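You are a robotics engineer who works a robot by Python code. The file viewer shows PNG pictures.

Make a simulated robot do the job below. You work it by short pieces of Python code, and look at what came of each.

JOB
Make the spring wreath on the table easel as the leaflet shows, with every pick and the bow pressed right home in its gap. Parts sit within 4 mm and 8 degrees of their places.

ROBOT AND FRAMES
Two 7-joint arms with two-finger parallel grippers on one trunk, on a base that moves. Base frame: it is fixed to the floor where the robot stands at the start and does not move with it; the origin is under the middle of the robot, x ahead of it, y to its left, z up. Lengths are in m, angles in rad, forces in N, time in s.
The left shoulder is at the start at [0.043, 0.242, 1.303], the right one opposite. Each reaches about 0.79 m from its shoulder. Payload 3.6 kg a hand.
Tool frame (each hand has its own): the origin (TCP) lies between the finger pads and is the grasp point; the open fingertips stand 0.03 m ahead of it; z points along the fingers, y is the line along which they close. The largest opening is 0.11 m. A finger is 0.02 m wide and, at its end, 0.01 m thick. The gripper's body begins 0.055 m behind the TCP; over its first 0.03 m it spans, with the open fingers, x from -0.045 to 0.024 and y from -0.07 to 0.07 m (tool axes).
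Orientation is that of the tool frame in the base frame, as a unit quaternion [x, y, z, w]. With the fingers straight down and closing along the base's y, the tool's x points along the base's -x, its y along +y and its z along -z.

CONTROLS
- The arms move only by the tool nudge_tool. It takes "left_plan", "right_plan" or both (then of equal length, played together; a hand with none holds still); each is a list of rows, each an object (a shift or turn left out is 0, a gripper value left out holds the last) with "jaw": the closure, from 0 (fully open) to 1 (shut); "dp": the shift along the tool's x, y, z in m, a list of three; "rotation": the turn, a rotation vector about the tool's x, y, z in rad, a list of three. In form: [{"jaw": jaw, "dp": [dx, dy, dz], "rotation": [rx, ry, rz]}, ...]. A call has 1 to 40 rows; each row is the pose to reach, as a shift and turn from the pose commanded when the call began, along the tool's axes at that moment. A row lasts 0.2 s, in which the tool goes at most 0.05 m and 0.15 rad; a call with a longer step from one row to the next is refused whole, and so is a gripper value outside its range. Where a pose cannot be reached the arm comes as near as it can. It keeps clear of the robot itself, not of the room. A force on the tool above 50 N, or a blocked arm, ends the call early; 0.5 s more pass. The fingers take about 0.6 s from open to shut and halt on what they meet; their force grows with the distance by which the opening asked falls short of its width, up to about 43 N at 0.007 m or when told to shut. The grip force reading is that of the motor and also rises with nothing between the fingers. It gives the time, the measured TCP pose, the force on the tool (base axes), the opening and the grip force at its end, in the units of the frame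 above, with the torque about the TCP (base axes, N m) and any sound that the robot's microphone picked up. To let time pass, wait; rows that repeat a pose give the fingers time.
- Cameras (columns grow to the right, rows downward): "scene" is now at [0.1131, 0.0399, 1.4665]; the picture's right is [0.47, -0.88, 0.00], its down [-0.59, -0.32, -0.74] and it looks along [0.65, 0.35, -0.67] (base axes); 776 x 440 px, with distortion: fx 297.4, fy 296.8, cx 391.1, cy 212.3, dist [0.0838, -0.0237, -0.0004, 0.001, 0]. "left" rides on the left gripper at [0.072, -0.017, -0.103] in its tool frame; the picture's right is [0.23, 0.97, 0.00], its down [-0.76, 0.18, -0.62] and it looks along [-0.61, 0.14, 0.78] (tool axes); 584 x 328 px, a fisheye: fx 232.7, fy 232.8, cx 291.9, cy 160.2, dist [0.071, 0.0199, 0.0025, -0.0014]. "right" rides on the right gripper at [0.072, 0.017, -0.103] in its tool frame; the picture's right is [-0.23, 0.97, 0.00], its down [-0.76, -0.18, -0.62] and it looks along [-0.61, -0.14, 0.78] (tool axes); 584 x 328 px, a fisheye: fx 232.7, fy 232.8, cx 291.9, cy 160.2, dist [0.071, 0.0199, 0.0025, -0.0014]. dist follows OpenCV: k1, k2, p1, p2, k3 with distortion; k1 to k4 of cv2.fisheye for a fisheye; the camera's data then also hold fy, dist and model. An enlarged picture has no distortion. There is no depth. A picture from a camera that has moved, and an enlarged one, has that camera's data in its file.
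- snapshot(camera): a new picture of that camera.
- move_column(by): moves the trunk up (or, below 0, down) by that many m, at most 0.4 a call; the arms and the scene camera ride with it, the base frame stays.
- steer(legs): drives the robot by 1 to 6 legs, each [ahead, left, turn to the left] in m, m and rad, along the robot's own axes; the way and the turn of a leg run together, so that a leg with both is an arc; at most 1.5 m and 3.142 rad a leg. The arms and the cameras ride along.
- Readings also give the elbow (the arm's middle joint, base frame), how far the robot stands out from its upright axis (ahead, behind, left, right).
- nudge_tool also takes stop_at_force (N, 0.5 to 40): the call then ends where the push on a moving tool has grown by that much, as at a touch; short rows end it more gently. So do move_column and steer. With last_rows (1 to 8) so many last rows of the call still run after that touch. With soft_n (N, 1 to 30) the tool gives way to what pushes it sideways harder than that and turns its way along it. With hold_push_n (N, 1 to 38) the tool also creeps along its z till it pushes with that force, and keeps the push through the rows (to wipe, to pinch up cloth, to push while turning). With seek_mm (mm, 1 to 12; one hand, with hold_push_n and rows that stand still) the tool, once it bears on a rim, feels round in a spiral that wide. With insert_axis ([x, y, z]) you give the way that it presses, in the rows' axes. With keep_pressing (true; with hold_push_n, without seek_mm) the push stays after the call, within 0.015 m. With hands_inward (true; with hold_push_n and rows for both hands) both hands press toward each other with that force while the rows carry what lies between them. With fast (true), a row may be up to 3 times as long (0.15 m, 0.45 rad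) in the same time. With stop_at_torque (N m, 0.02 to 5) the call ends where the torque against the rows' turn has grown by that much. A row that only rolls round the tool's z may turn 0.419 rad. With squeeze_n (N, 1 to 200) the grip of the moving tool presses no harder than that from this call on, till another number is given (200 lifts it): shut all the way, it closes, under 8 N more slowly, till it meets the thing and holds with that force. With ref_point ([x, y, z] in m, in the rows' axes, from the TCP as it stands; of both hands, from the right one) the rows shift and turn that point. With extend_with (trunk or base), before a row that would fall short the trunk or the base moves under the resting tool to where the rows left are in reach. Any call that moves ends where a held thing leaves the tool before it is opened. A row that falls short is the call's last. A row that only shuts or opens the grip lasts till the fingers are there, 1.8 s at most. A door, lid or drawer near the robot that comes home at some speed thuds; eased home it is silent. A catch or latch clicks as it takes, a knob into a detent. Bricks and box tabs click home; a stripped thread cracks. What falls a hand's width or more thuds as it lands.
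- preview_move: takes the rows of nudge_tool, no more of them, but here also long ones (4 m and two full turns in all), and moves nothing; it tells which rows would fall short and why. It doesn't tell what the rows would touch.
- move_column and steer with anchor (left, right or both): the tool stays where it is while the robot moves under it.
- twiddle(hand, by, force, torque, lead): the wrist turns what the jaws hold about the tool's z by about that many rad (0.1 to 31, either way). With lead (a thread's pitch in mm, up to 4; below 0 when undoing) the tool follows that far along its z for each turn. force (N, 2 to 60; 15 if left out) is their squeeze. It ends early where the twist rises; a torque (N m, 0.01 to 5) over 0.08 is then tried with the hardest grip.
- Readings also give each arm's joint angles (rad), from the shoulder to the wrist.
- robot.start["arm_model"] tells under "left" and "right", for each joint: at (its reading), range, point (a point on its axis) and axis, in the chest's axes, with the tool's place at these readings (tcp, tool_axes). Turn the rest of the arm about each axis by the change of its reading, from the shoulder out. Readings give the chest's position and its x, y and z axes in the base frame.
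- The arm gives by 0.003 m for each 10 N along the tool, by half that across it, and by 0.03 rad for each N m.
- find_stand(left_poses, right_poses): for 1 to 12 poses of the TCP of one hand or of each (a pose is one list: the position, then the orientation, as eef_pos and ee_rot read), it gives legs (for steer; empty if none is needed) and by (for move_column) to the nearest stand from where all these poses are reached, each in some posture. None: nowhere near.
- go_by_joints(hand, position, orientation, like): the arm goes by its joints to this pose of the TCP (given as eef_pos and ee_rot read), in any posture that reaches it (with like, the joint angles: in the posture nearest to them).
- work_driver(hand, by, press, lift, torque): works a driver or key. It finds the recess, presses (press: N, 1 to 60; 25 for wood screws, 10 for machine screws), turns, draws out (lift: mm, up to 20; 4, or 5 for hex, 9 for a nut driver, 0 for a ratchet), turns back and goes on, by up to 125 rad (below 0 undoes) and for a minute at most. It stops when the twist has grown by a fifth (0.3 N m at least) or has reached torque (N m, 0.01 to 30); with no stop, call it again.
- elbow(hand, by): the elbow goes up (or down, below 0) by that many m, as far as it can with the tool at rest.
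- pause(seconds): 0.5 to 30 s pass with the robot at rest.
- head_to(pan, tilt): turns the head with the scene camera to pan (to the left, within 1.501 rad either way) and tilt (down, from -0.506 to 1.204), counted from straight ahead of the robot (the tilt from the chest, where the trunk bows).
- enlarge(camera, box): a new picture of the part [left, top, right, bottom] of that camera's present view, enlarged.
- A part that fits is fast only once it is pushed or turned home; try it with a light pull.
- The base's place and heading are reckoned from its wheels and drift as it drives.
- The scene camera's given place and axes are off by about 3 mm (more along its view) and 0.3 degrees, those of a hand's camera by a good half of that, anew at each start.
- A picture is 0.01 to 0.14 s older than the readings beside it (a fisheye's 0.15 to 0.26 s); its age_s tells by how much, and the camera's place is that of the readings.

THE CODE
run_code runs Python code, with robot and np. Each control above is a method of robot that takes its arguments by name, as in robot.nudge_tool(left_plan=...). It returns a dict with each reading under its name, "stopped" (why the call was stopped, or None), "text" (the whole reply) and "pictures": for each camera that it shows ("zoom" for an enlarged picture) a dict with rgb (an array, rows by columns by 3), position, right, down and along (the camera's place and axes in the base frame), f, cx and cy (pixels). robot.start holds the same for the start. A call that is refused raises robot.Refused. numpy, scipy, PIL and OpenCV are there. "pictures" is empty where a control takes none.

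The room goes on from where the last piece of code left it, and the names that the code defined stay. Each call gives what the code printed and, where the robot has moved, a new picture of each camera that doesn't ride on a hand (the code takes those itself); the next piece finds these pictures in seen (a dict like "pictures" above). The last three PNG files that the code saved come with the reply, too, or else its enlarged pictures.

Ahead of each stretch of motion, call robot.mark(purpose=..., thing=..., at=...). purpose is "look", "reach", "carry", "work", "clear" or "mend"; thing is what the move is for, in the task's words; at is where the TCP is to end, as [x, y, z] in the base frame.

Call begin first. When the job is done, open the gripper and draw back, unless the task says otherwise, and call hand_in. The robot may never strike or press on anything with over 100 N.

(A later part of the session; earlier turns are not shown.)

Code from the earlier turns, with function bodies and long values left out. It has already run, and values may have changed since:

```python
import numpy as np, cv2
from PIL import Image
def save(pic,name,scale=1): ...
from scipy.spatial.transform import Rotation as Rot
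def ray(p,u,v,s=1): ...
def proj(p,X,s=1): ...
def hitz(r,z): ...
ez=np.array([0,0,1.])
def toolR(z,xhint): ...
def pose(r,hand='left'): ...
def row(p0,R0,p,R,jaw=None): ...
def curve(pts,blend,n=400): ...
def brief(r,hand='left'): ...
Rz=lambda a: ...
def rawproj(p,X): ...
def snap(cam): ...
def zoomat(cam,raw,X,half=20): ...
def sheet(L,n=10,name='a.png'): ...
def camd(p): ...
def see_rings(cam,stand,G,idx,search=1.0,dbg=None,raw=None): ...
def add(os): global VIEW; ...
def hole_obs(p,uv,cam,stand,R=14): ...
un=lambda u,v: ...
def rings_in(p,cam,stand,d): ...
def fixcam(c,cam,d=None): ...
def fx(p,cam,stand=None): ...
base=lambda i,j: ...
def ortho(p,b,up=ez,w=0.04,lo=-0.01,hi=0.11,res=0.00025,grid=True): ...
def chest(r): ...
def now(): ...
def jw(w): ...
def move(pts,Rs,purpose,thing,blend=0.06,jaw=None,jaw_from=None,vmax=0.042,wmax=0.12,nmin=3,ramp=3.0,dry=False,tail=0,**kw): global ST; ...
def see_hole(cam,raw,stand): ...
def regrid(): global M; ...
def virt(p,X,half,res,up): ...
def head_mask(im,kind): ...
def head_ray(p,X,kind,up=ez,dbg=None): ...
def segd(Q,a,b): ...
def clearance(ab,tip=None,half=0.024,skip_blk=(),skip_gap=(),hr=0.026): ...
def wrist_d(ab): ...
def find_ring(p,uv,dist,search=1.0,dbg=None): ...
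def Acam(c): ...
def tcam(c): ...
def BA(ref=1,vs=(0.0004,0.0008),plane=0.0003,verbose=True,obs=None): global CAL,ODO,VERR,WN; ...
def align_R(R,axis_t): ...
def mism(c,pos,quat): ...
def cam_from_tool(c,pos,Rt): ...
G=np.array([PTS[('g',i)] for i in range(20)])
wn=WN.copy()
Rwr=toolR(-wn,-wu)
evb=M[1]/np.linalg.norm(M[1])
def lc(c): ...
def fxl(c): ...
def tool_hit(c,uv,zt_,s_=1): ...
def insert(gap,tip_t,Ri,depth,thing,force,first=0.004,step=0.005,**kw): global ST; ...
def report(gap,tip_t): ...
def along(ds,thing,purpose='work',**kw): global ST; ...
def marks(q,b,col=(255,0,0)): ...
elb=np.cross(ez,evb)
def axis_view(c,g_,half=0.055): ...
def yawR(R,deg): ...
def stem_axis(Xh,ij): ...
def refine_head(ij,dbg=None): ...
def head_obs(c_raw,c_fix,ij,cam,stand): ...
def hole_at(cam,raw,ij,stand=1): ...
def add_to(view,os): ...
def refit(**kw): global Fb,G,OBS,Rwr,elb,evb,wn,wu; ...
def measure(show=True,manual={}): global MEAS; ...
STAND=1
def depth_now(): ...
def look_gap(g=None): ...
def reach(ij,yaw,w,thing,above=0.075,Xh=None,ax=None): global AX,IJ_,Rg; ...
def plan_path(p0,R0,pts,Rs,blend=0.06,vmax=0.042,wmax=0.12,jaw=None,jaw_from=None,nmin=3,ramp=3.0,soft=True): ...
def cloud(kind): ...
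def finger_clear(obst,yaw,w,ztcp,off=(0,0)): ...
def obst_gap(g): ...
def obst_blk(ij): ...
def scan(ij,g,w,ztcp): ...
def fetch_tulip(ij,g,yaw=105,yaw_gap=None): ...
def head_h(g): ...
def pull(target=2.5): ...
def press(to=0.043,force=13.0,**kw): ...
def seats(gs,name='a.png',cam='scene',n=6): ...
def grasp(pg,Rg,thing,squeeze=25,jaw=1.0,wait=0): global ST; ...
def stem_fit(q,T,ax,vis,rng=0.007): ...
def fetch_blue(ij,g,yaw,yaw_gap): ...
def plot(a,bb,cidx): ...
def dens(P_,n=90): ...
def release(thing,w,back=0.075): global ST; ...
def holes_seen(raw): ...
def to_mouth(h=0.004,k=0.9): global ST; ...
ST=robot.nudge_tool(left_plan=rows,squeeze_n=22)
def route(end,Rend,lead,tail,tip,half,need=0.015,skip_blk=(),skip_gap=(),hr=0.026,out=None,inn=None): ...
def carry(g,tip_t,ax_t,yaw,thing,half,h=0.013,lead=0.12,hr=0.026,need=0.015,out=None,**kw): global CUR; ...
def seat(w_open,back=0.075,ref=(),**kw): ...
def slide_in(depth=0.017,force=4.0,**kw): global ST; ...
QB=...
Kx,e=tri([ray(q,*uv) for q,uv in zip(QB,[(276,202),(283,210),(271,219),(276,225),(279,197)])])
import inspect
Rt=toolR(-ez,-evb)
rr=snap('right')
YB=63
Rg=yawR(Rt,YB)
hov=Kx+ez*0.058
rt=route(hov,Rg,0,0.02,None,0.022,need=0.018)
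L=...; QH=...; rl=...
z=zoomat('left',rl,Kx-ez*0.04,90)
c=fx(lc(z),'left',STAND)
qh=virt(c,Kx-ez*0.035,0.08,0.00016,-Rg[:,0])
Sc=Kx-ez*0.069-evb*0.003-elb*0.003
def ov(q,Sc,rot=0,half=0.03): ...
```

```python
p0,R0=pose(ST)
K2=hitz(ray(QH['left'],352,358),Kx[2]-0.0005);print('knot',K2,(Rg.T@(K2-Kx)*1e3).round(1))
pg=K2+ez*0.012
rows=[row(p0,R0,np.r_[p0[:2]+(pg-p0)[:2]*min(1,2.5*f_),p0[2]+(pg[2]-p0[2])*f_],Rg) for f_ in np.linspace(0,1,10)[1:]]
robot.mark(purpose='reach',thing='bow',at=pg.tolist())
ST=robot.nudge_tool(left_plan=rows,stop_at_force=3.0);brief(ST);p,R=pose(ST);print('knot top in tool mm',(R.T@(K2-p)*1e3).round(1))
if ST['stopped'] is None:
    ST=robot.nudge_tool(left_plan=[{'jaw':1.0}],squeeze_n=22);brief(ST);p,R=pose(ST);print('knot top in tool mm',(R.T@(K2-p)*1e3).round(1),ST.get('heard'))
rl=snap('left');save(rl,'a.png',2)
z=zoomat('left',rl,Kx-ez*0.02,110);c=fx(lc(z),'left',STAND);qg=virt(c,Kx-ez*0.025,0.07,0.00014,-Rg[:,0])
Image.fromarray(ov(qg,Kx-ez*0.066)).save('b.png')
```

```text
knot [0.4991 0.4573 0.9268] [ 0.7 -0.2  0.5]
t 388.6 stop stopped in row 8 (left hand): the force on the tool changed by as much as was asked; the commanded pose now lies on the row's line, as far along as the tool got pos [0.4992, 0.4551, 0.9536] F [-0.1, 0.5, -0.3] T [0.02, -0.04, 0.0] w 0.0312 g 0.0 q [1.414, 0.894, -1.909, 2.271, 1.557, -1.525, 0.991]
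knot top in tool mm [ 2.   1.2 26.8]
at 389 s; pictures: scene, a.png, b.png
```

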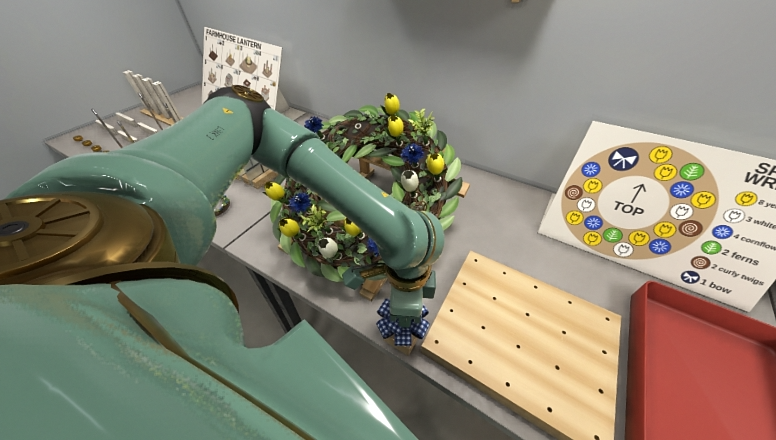

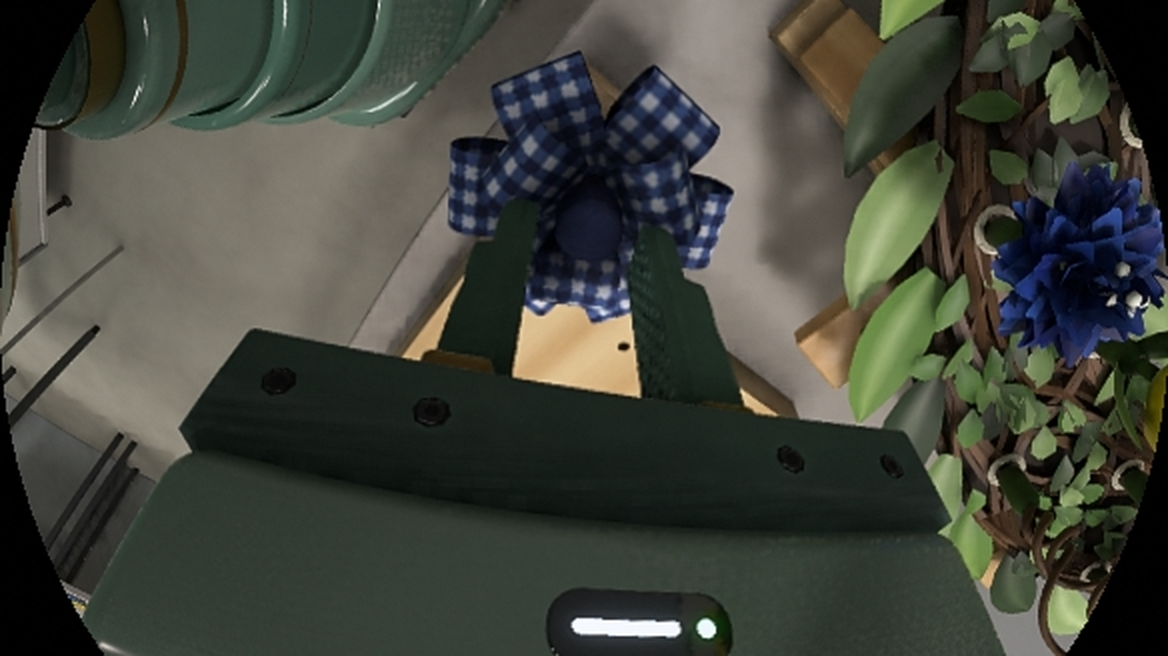

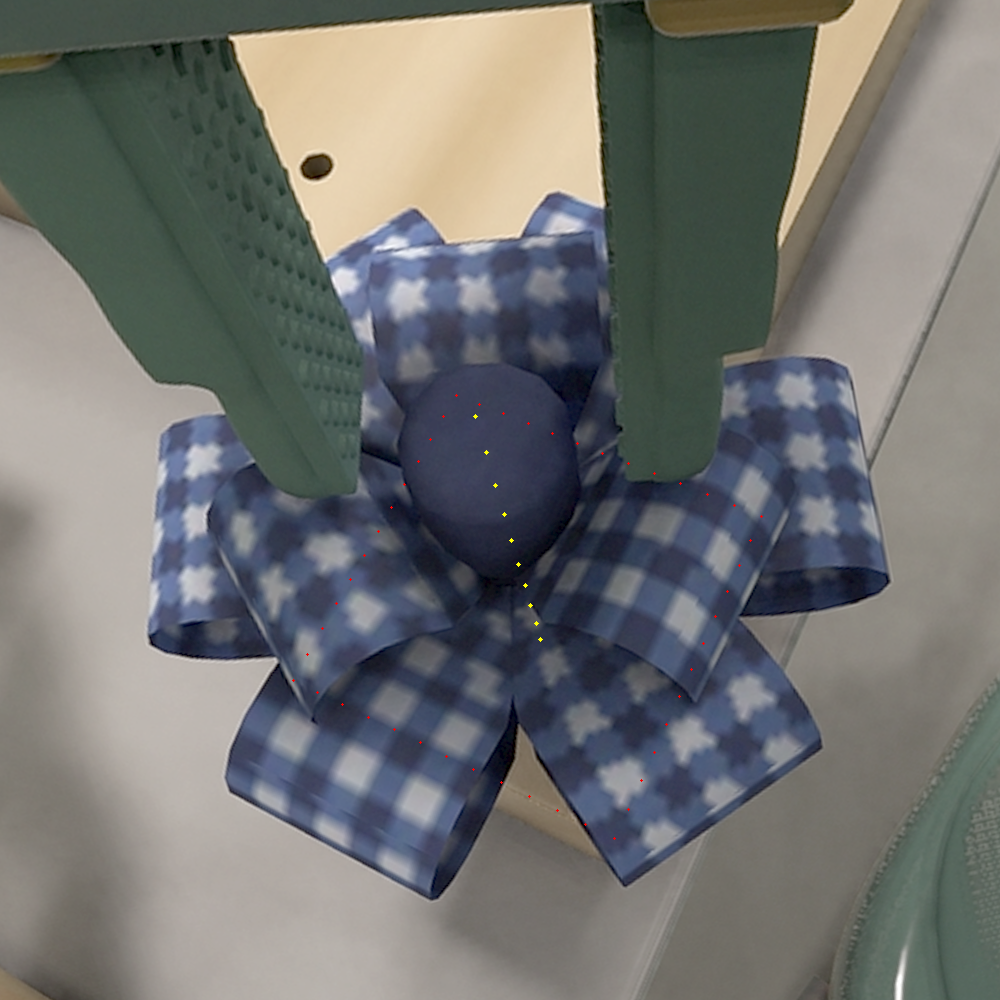

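```python
import time
print(ST['text'])
time.sleep(0.5)
rl=snap('left');print(rl.get('age_s'))
z=zoomat('left',rl,Kx-ez*0.02,110);c=fx(lc(z),'left',STAND);qg=virt(c,Kx-ez*0.025,0.07,0.00014,-Rg[:,0])
p,R=pose(ST)
im=ov(qg,Kx-ez*0.066)
for s_ in(-1,1):
    for x in(-.01,.01):
        for y in(0.0156,0.0256):
            u=proj(qg,p+R@np.array([x,s_*y,0.03]));cv2.circle(im,(int(u[0]),int(u[1])),3,(0,255,255),-1)
Image.fromarray(im).save('b.png')
raw=snap('scene');z=zoomat('scene',raw,Kx-ez*0.02,35);c=fx(z,'scene',STAND);qs=virt(c,Kx-ez*0.025,0.07,0.00025,ez)
sheet([ov(qs,Kx-ez*0.066),ov(QB[2],Kx-ez*0.066)],2,'a.png')
z=zoomat('scene',raw,p+R@np.array([0.07,-0.017,-0.08]),60);save(z,'c.png')
```

```text
t: 388.6
left_eef_pos: [0.4992, 0.4551, 0.9536]
left_ee_rot: [0.452, 0.892, 0.0, 0.002]
left_ft_force: [-0.1, 0.5, -0.3]
left_torque: [0.02, -0.04, 0.0]
left_gripper_width: 0.0312
left_grip_force: 0.0
left_joint angles: [1.414, 0.894, -1.909, 2.271, 1.557, -1.525, 0.991]
left_elbow: [0.4469, 0.7222, 1.2365]
right_eef_pos: [0.4774, -0.1603, 1.1223]
right_ee_rot: [0.442, 0.897, 0.002, 0.0]
right_ft_force: [0.4, -0.1, 0.6]
right_torque: [0.0, 0.01, -0.01]
right_gripper_width: 0.1099
right_grip_force: 0.1
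right_joint angles: [2.142, 1.672, -1.976, 2.26, -2.241, 2.063, -2.337]
right_elbow: [0.2218, -0.2959, 1.281]
left joints allow a turn about the tool's z of: [4.014, -1.92]
trunk travel left (down, up): [-0.41, 0.354]
robot x, y, heading: [0.1904, 0.2616, -0.019]
stands out: [0.368, 0.28, 0.537, 0.621]
chest position: [0.213, 0.2605, 1.2953]
chest axes: [[0.9976, -0.0159, -0.0675], [0.016, 0.9999, 0.0001], [0.0675, -0.0012, 0.9977]]
head pan, tilt: [0.719, 0.799]
stopped in row 8 (left hand): the force on the tool changed by as much as was asked; the commanded pose now lies on the row's line, as far along as the tool got
0.235
at 389 s; pictures: b.png, a.png, c.png
```

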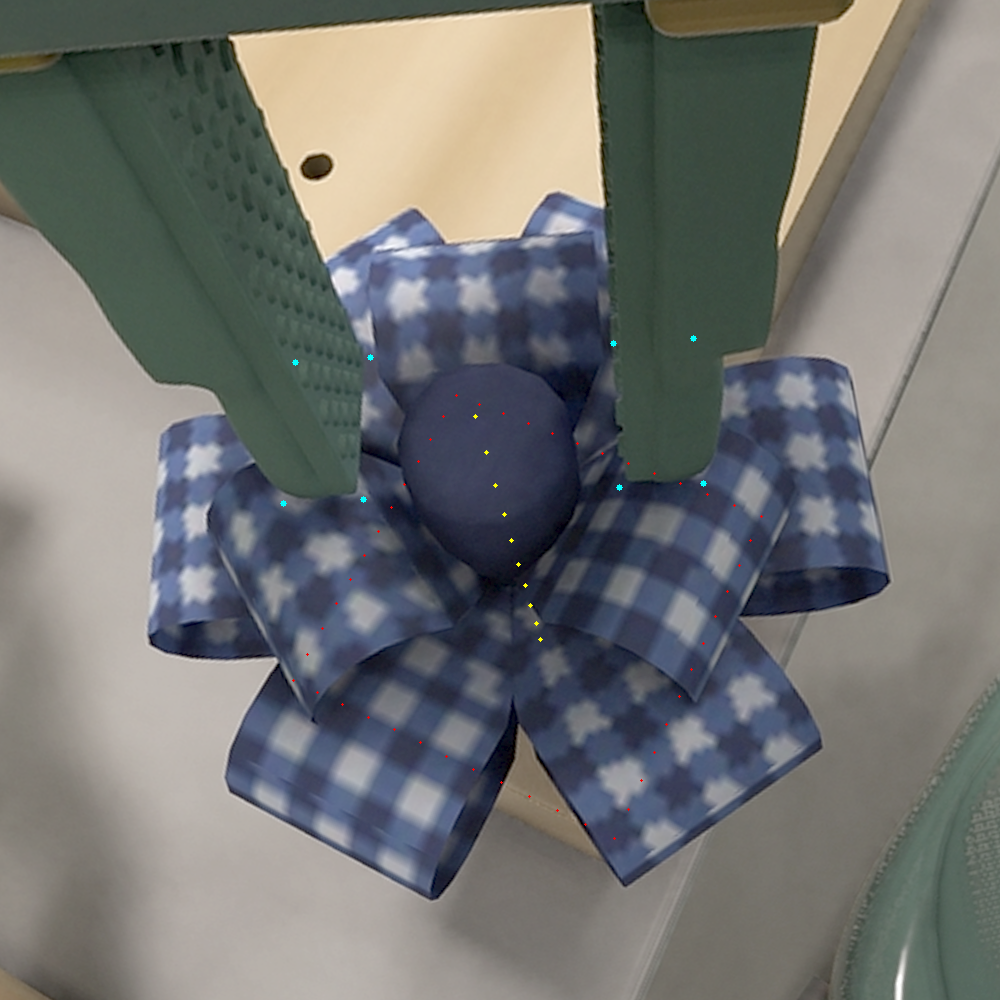

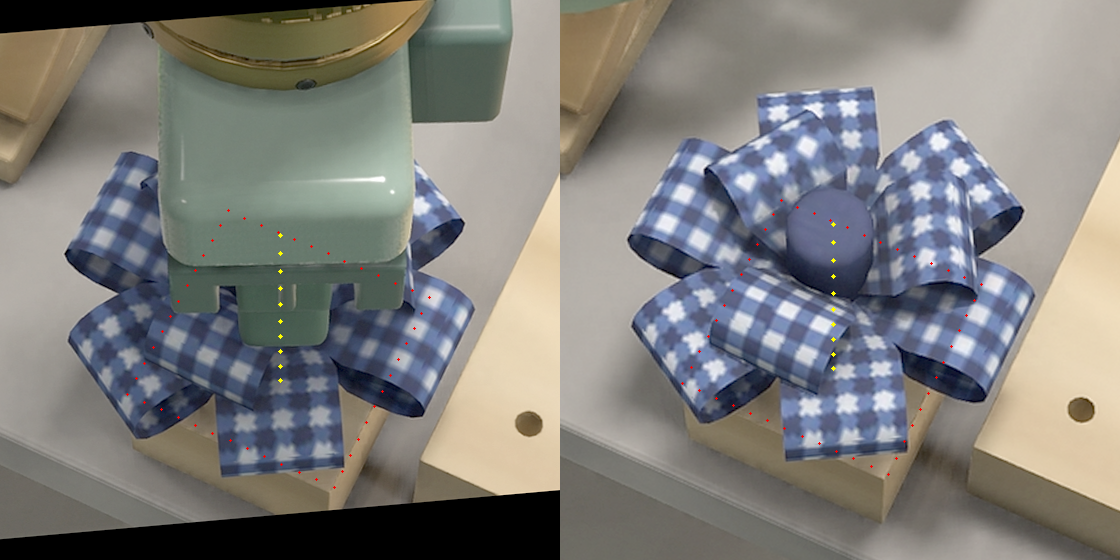

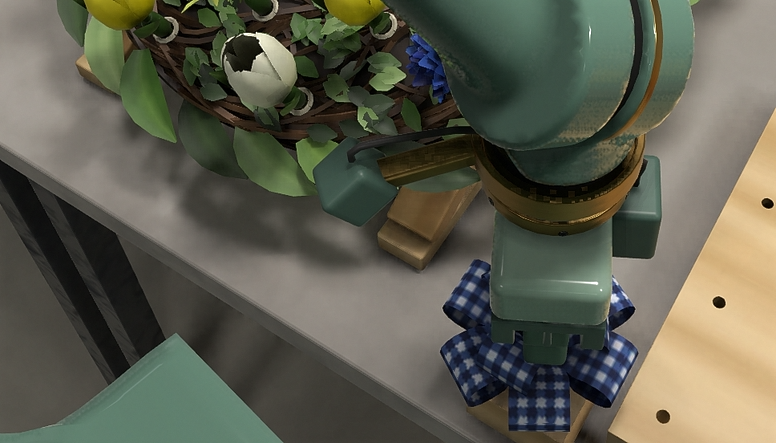

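```python
ST=robot.pause(seconds=0.5);brief(ST);print({k:v for k,v in ST.items() if 'force' in k})
def bowview(name='b.png',res=0.00014):
    global qg
    rl=snap('left');p,R=pose(ST)
    z=zoomat('left',rl,Kx-ez*0.02,110);c=fx(lc(z),'left',STAND);qg=virt(c,Kx-ez*0.025,0.07,res,-R[:,0])
    im=ov(qg,Kx-ez*0.066)
    Image.fromarray(im).save(name)
bowview()
```

```text
t 389.1 stop None pos [0.4979, 0.4547, 0.9518] F [0.4, -0.2, 0.1] T [0.01, 0.04, -0.02] w 0.0312 g 0.1 q [1.412, 0.895, -1.911, 2.274, 1.553, -1.525, 0.995]
{'left_ft_force': [0.4, -0.2, 0.1], 'left_mean force': [-0.17, 0.26, -0.17], 'left_grip_force': 0.1, 'right_ft_force': [-0.1, -1.2, -0.5], 'right_mean force': [0.19, 0.02, -0.12], 'right_grip_force': 0.1}
at 389 s; pictures: scene, b.png
```

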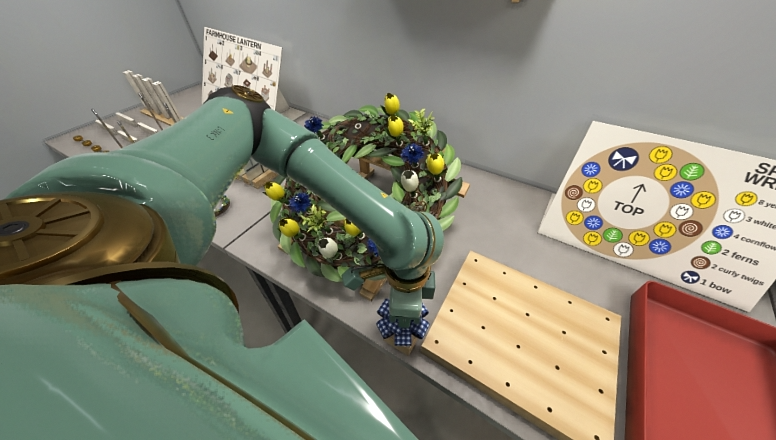

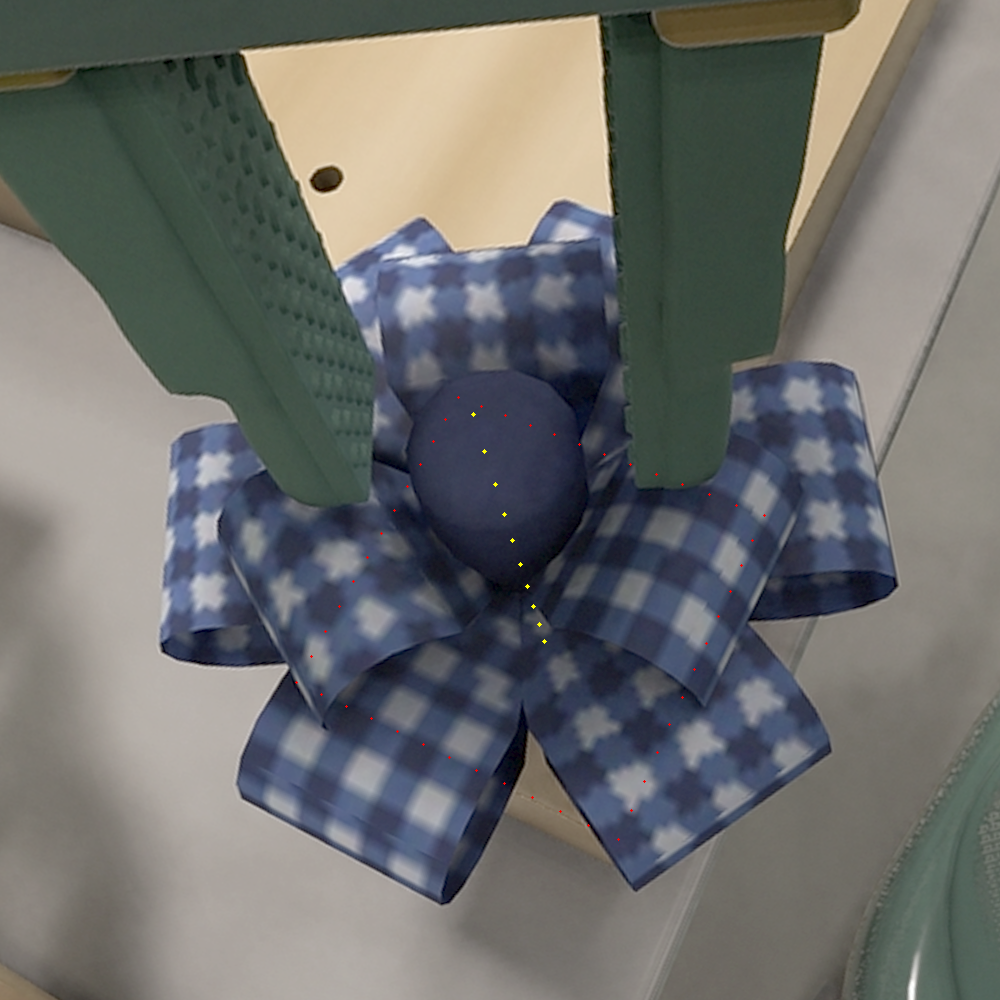

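```python
def plane_view(q,az,side,K=Kx,res=0.00015):
    u=np.cos(np.radians(az))*evb+np.sin(np.radians(az))*elb;t=np.cross(ez,u)
    rs=np.arange(-0.005,0.06,res);zs=np.arange(0.01,-0.05,-res)
    X=K+t*side+rs[None,:,None]*u+zs[:,None,None]*ez;uv=proj(q,X).astype(np.float32)
    o=cv2.remap(q['rgb'].astype(np.uint8),uv[...,0],uv[...,1],cv2.INTER_CUBIC);o=np.ascontiguousarray(np.clip(255*(o/255.)**0.55,0,255).astype(np.uint8))
    for r_ in np.arange(0,0.06,0.005):
        for z_ in np.arange(0.005,-0.05,-0.005):
            big=abs(round(r_*200))%2==0 and abs(round(z_*200))%2==0
            cv2.circle(o,(int((r_+0.005)/res),int((0.01-z_)/res)),2 if big else 1,(255,0,0) if abs(z_)>1e-4 else (255,255,0),-1)
    return o
L=[]
for k,az,sd in((0,-63,-0.015),(1,-63,-0.015),(2,-63,-0.015),(4,-63,-0.015),(1,177,0.015),(4,177,0.015),(0,177,0.015),(2,57,0.015)):
    L.append(plane_view(QB[k],az,sd))
sheet(L,4,'a.png')
```

```text
at 389 s; pictures: a.png
```

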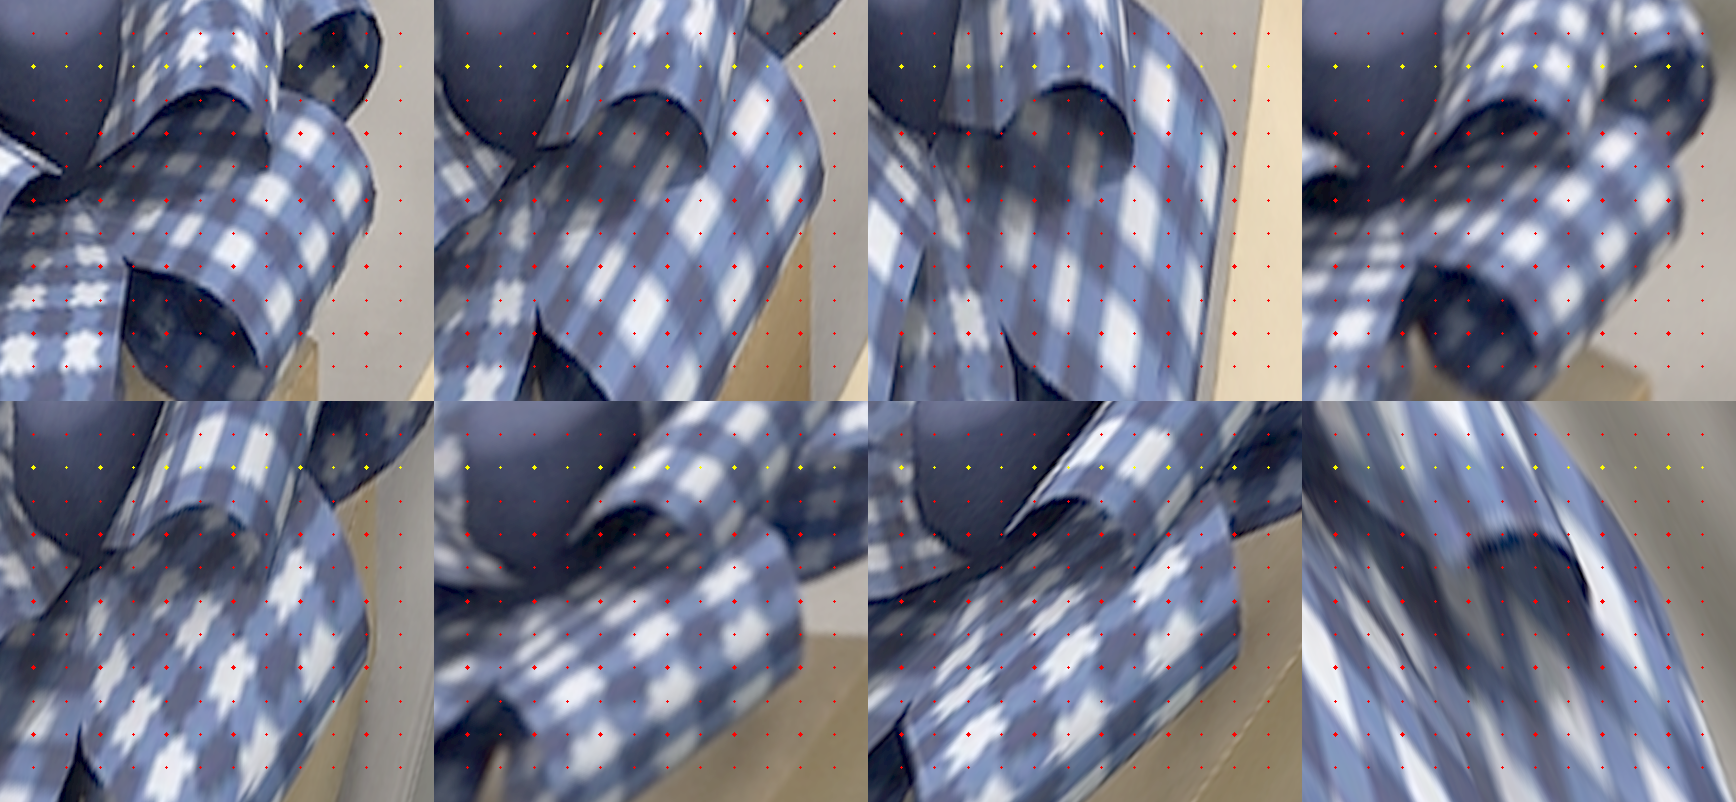

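```python
p0,R0=pose(ST)
K3=hitz(ray(qg,497,450),Kx[2]-0.0005);print('knot now',((K3-K2)*1e3).round(1),'in tool',(R0.T@(K3-p0)*1e3).round(1))
kt=R0.T@(K3-p0)
d=R0@np.array([0,kt[1],0])
rows=[row(p0,R0,p0+d-ez*h,R0,jw(0.026)) for h in (0.0,0.0015,0.003,0.004,0.004,0.004,0.004)]
robot.mark(purpose='reach',thing='bow',at=(p0+d-ez*0.004).tolist())
ST=robot.nudge_tool(left_plan=rows);brief(ST);print({k:v for k,v in ST.items() if 'left' in k and 'force' in k})
bowview()
```

```text
knot now [-4.6  1.7  0. ] in tool [ 5.5 -0.2 24.9]
t 390.6 stop None pos [0.4994, 0.4557, 0.9496] F [-1.5, -0.4, 2.2] T [-0.02, 0.03, -0.02] w 0.0263 g 0.4 q [1.403, 0.895, -1.911, 2.265, 1.545, -1.518, 0.986]
{'left_ft_force': [-1.5, -0.4, 2.2], 'left_mean force': [-0.56, -0.22, 1.52], 'left_grip_force': 0.4}
at 391 s; pictures: scene, b.png
```

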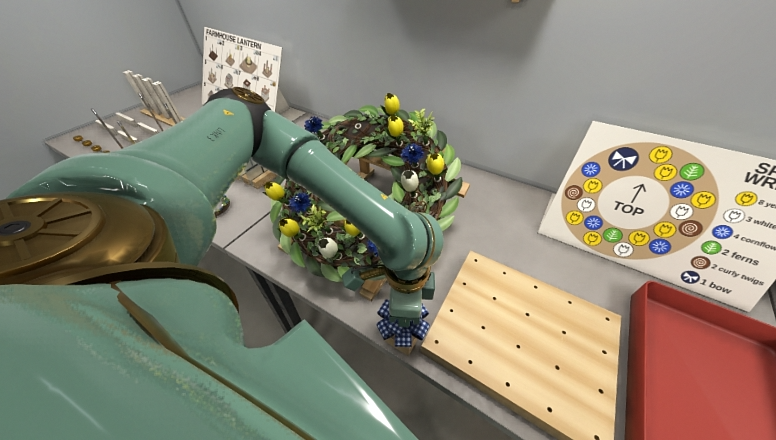

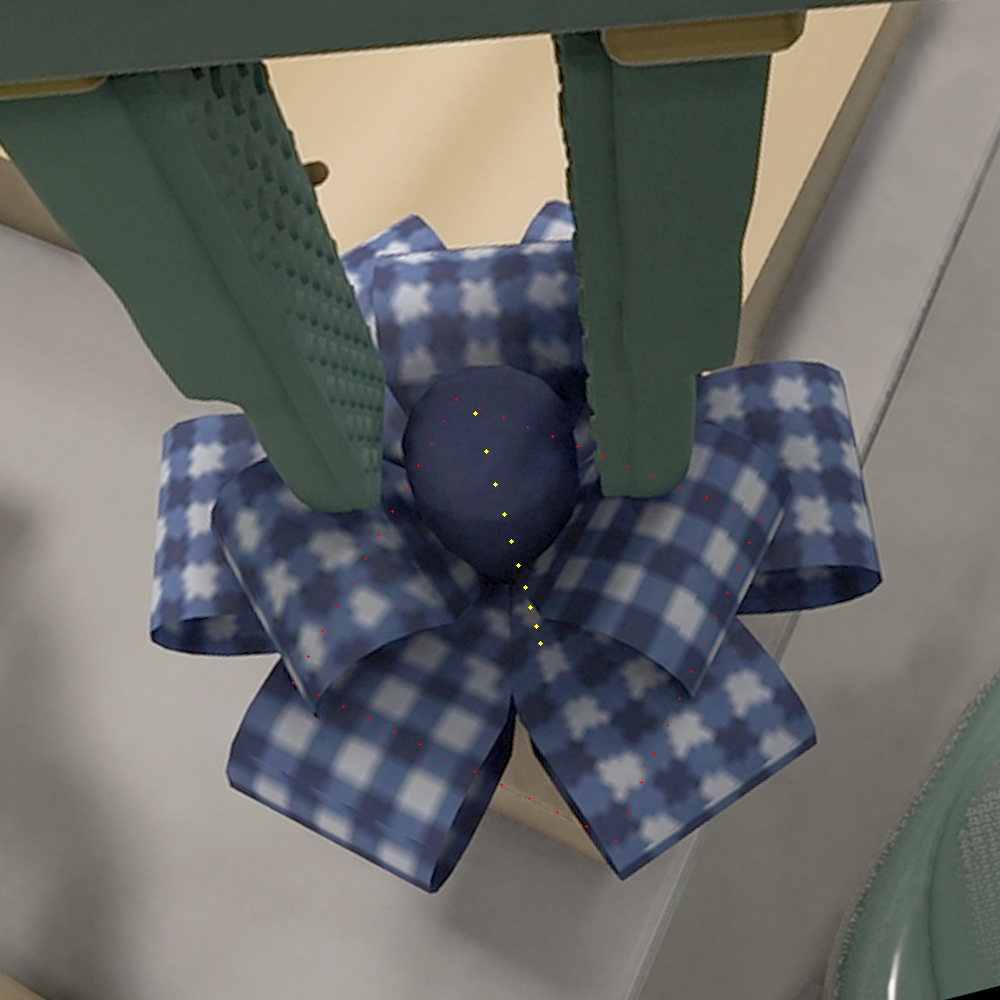

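```python
def sview():
    raw=snap('scene');z=zoomat('scene',raw,Kx-ez*0.02,35);c=fx(z,'scene',STAND);return virt(c,Kx-ez*0.025,0.07,0.00025,ez)
qs2=sview();qs0=virt(QB[2],Kx-ez*0.025,0.07,0.00025,ez)
def tm(A,B,pt,r=14,s=30):
    a=A['rgb'].astype(np.float32).mean(2);b=B['rgb'].astype(np.float32).mean(2);x,y=pt
    T=a[y-r:y+r+1,x-r:x+r+1];S_=b[max(0,y-r-s):y+r+s+1,max(0,x-r-s):x+r+s+1];m=cv2.matchTemplate(S_,T,cv2.TM_CCOEFF_NORMED);_,v,_,l=cv2.minMaxLoc(m)
    return (l[0]+max(0,x-r-s)+r-x,l[1]+max(0,y-r-s)+r-y,round(v,2))
print(qs0['position'],qs['position'],qs2['position'])
for n,pt in dict(hole=(521,422),blk=(415,492),leg=(35,150),left=(85,255),bl=(143,425),bot=(338,460),br=(425,405),right=(465,305),tr=(455,225),inner=(255,395),innerL=(158,345)).items():
    print(n,tm(qs0,qs,pt,18,22),tm(qs0,qs2,pt,18,22))
g_=lambda q:np.clip(255*(q['rgb']/255.)**0.6,0,255).astype(np.uint8)
sheet([g_(qs0),g_(qs),g_(qs2)],3,'a.png')
```

```text
[0.2866 0.3079 1.4574] [0.2871 0.3077 1.4552] [0.2871 0.3076 1.4552]
hole (0, 0, 1.0) (0, 0, 0.99)
blk (-22, -14, 0.59) (-22, -14, 0.55)
leg (-1, 2, 0.99) (-1, 3, 0.99)
left (-8, 3, 0.97) (-5, 9, 0.96)
bl (-9, 4, 0.78) (-7, 10, 0.75)
bot (-10, 3, 0.91) (-8, 11, 0.91)
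br (-9, 1, 0.97) (-7, 9, 0.95)
right (-9, 1, 0.98) (-7, 10, 0.98)
tr (-8, 1, 0.98) (-6, 8, 0.98)
inner (-10, 4, 0.89) (-8, 13, 0.9)
innerL (-11, 5, 0.92) (-9, 13, 0.92)
at 391 s; pictures: a.png
```

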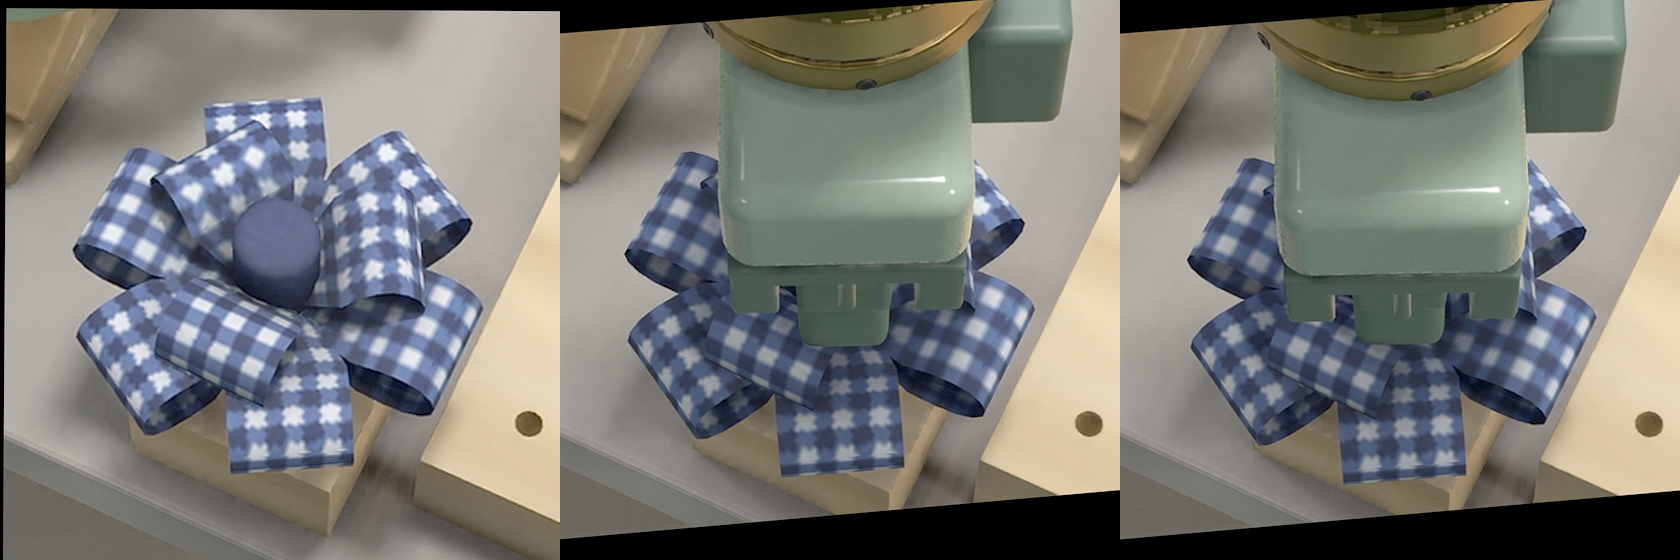

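```python
p0,R0=pose(ST);qg2=qg
rows=[row(p0,R0,p0-ez*h,R0) for h in np.arange(0.002,0.0141,0.002)]
robot.mark(purpose='reach',thing='bow',at=(p0-ez*0.014).tolist())
ST=robot.nudge_tool(left_plan=rows,stop_at_force=6.0);brief(ST);print({k:v for k,v in ST.items() if 'left' in k and 'force' in k},ST.get('heard'))
bowview();qg3=qg
qs3=sview()
for n,pt in dict(hole=(521,422),leg=(35,150),left=(85,255),bot=(338,460),br=(425,405),right=(465,305),tr=(455,225),inner=(255,395),innerL=(158,345)).items():
    print(n,tm(qs0,qs2,pt,18,30),tm(qs0,qs3,pt,18,30))
sheet([g_(qs0),g_(qs2),g_(qs3)],3,'a.png')
```

```text
t 391.7 stop stopped in row 3 (left hand): the force on the tool changed by as much as was asked; the commanded pose now lies on the row's line, as far along as the tool got pos [0.4986, 0.4542, 0.9484] F [-0.2, 0.5, 3.2] T [0.0, 0.02, 0.01] w 0.0263 g 0.1 q [1.401, 0.892, -1.911, 2.262, 1.543, -1.518, 0.986]
{'left_ft_force': [-0.2, 0.5, 3.2], 'left_grip_force': 0.1} None
hole (0, 0, 0.99) (0, 0, 0.99)
leg (-1, 3, 0.99) (-1, 2, 0.99)
left (-5, 9, 0.96) (-4, 8, 0.96)
bot (-8, 11, 0.91) (-7, 10, 0.92)
br (-7, 9, 0.95) (-6, 9, 0.95)
right (-7, 10, 0.98) (-7, 10, 0.97)
tr (-6, 8, 0.98) (-5, 8, 0.98)
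inner (-8, 13, 0.9) (-7, 12, 0.9)
innerL (-9, 13, 0.92) (-7, 12, 0.92)
at 392 s; pictures: scene, b.png, a.png
```

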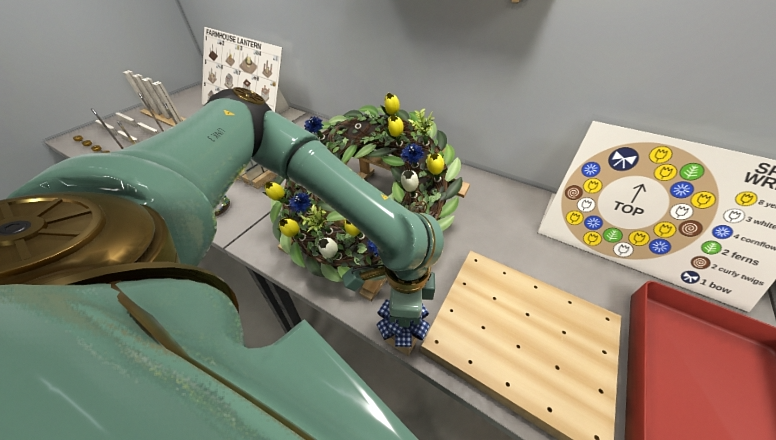

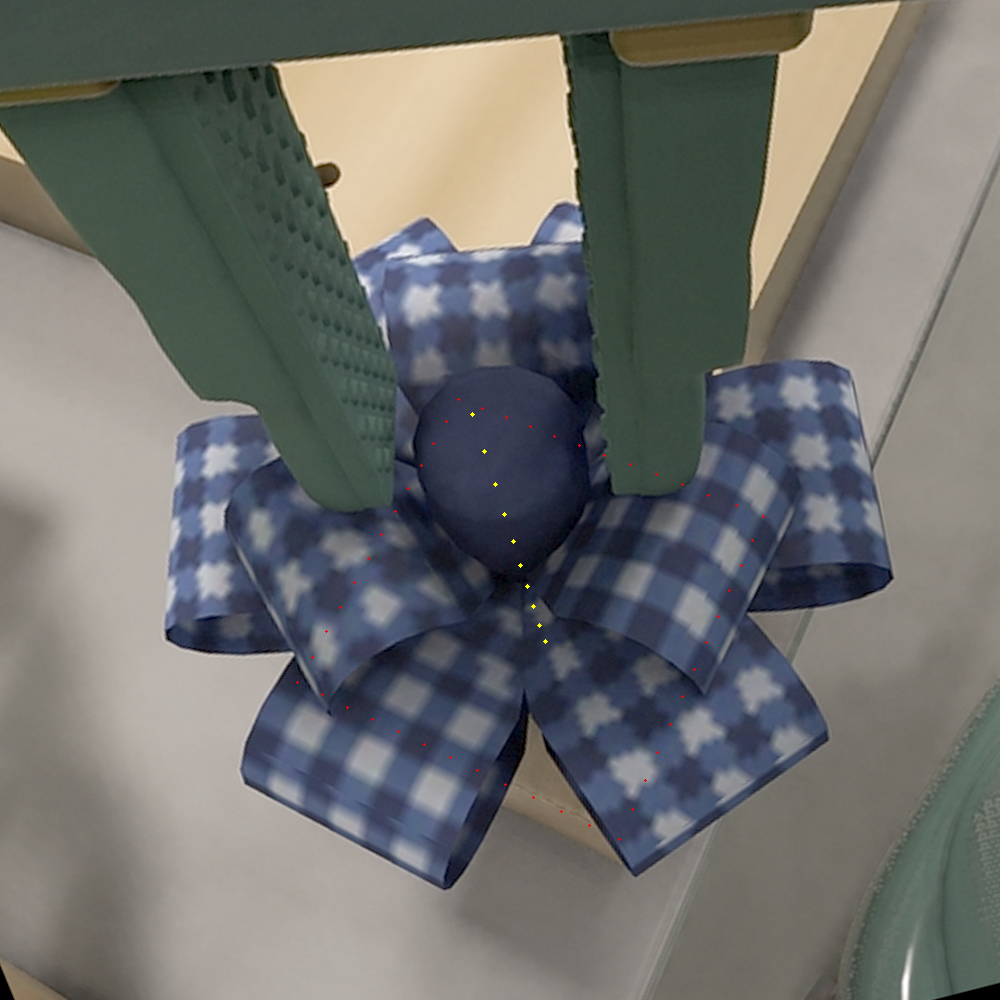

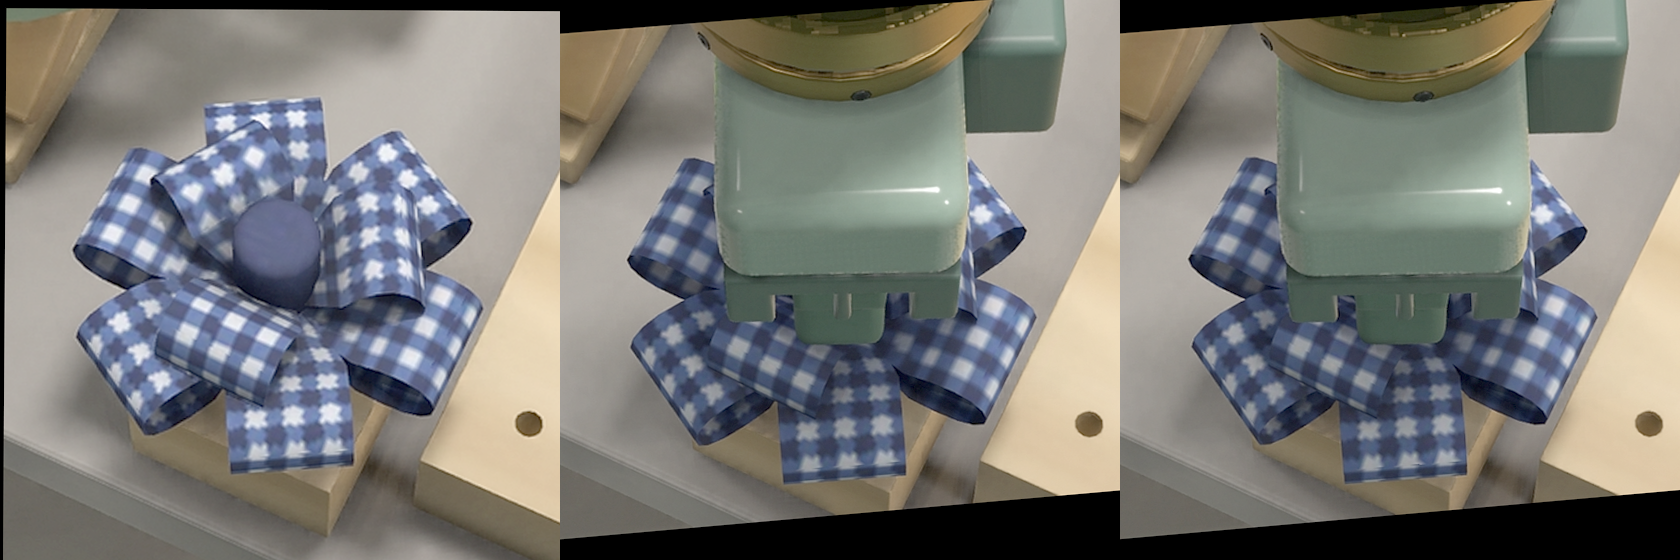

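```python
def plane_view(q,az,side,K=Kx,res=0.00015,z0=0.0,z1=-0.055):
    u=np.cos(np.radians(az))*evb+np.sin(np.radians(az))*elb;t=np.cross(ez,u)
    rs=np.arange(0,0.06,res);zs=np.arange(z0,z1,-res)
    X=K+t*side+rs[None,:,None]*u+zs[:,None,None]*ez;uv=proj(q,X).astype(np.float32)
    o=cv2.remap(q['rgb'].astype(np.uint8),uv[...,0],uv[...,1],cv2.INTER_CUBIC);o=np.ascontiguousarray(np.clip(255*(o/255.)**0.55,0,255).astype(np.uint8))
    for r_ in np.arange(0,0.06,0.005):
        for z_ in np.arange(0,-0.06,-0.005):
            big=abs(round(r_*200))%2==0 and abs(round(z_*200))%2==0
            cv2.circle(o,(int(r_/res),int((z0-z_)/res)),2 if big else 1,(255,0,0),-1)
    return o
L=[]
for q,az,sd in((QB[0],-93,-0.015),(QB[4],-93,-0.015),(QB[1],-33,-0.015),(QB[2],-33,-0.015),(QB[2],-93,-0.015),(QB[1],147,0.015),(QB[2],87,0.015),(QB[2],147,0.015),(qh,27,0.015),(qh,-153,-0.015)):
    L.append(plane_view(q,az,sd))
sheet(L,5,'a.png')
```

```text
at 392 s; pictures: a.png
```

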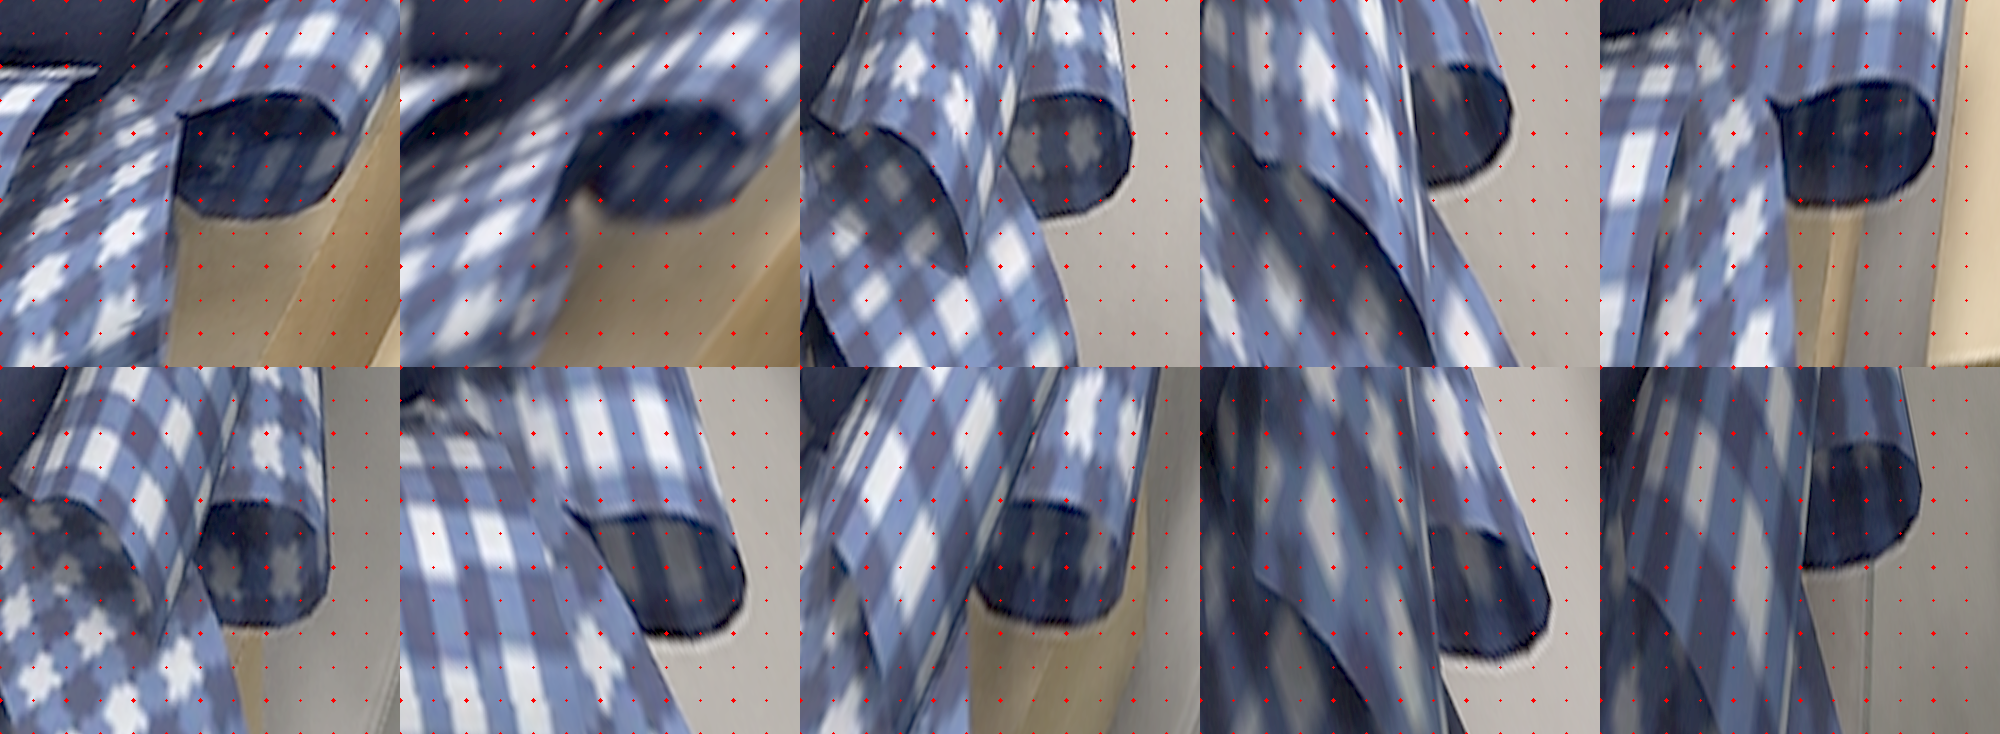

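```python
from scipy.optimize import least_squares
from scipy import ndimage as ndi
from scipy.spatial import ConvexHull
def bow_contour(q,step=5,dbg=None):
    im=cv2.GaussianBlur(q['rgb'].astype(np.float32),(0,0),1.0);r,g,b=im[...,0],im[...,1],im[...,2];s=r+g+b+30
    m=((b-g)/s>0.030)&((b-r)/s>0.03)
    m=ndi.binary_fill_holes(ndi.binary_closing(m,iterations=2));m=ndi.binary_opening(m,iterations=2)
    lab,n=ndi.label(m);m=lab==1+np.argmax(ndi.sum(m,lab,range(1,n+1)))
    c=max(cv2.findContours(m.astype(np.uint8),cv2.RETR_EXTERNAL,cv2.CHAIN_APPROX_NONE)[0],key=len)[:,0]
    grn=ndi.binary_dilation((((g-r)/s>0.03)&(g>b))|(s<33),iterations=7)
    return c,grn,m
def bow_pts(q,step=5,mask_green=True):
    c,grn,m=bow_contour(q);c=c[::step]
    return (c[~grn[c[:,1],c[:,0]]] if mask_green else c).astype(float)
TH=np.linspace(0,2*np.pi,28,endpoint=False)
def bow_parts(sh):
    P=[]
    for azs,(rc,zc,a,b,ph,w) in (((27,87,147,207,267,327),sh[:6]),((57,177,297),sh[6:12])):
        r=rc+a*np.cos(TH)*np.cos(ph)-b*np.sin(TH)*np.sin(ph);z=zc+a*np.cos(TH)*np.sin(ph)+b*np.sin(TH)*np.cos(ph)
        for az in np.radians(azs):
            u=np.array([np.cos(az),np.sin(az),0]);t=np.array([-u[1],u[0],0])
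            P.append(np.vstack([r[:,None]*u+z[:,None]*np.array([0,0,1])+s_*w*t for s_ in(-1,1)])*1e-3)
    return P
Fb_=np.stack([evb,elb,ez],1)
def sil_res(q,pts,Rb,Kb,parts):
    d=np.full(len(pts),1e9)
    for P in parts:
        uv=proj(q,Kb+P@Rb.T);e=ConvexHull(uv).equations;d=np.minimum(d,(pts@e[:,:2].T+e[:,2]).max(1))
    return d*np.linalg.norm(Kb-q['position'])/q['f']*1e3
def draw_bow(q,Rb,Kb,sh,pts=None):
    im=np.ascontiguousarray(g_(q))
    for P in bow_parts(sh):
        for u in proj(q,Kb+P@Rb.T): cv2.circle(im,(int(round(u[0])),int(round(u[1]))),1,(255,0,0),-1)
    for a in TH:
        u=proj(q,Kb+Rb@np.array([np.cos(a),np.sin(a),0])*0.0105);cv2.circle(im,(int(round(u[0])),int(round(u[1]))),1,(255,255,0),-1)
    if pts is not None:
        for u in pts: cv2.circle(im,(int(u[0]),int(u[1])),1,(0,255,0),-1)
    return im
VW=list(QB)+[qh];PT=[bow_pts(q,4 if i<5 else 6,i==5) for i,q in enumerate(VW)]
sh0=np.array([35,-26,15,9,0.1,15, 24,-13,13,8,0.7,15.])
def unpack(x): return Rot.from_rotvec(x[:3]).as_matrix()@Fb_,x[3:15],x[15:].reshape(-1,3)*1e-3
def res(x):
    Rb,sh,off=unpack(x);parts=bow_parts(sh)
    return np.r_[np.concatenate([sil_res(q,p_,Rb,Kx+o,parts) for q,p_,o in zip(VW,PT,off)]),x[15:]*0.5,(x[3:15]-sh0)*np.array([.05,.05,.2,.2,1,.2,.5,.5,.5,.5,5,.5]),x[17::3].sum()*5]
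x0=np.r_[0,0,0,sh0,np.zeros(18)]
s_=least_squares(res,x0,loss='cauchy',f_scale=0.4,x_scale=np.r_[[0.01]*3,[1,1,1,1,.05,1]*2,np.ones(18)],max_nfev=60)
Rb0,SH,off=unpack(s_.x);print('rot deg',np.degrees(s_.x[:3]).round(1),'axis',(Fb_.T@Rb0[:,2]).round(3),'\nshape',SH.round(2),'\noff',(off*1e3).round(1),np.median(np.abs(s_.fun)))
sheet([cv2.resize(draw_bow(q,Rb0,Kx+o,SH,p_),(640,640),interpolation=cv2.INTER_AREA if len(q['rgb'])>640 else cv2.INTER_CUBIC) for q,p_,o in zip(VW,PT,off)],3,'a.png')
```

```text
rot deg [ 0.2 -0.2  3. ] axis [-0.004 -0.003  1.   ] 
shape [ 37.87 -26.47  11.83  10.     0.04  14.79  24.66 -14.96  10.44   8.94   0.68  16.  ] 
off [[-0.3  0.3  1.3]
 [-0.4 -0.1  0.7]
 [-0.2  0.9  0.5]
 [-0.7 -1.4 -0.1]
 [ 1.   1.9 -1.1]
 [ 0.5  0.1 -1.3]] 0.1605184941356873
at 392 s; pictures: a.png
```

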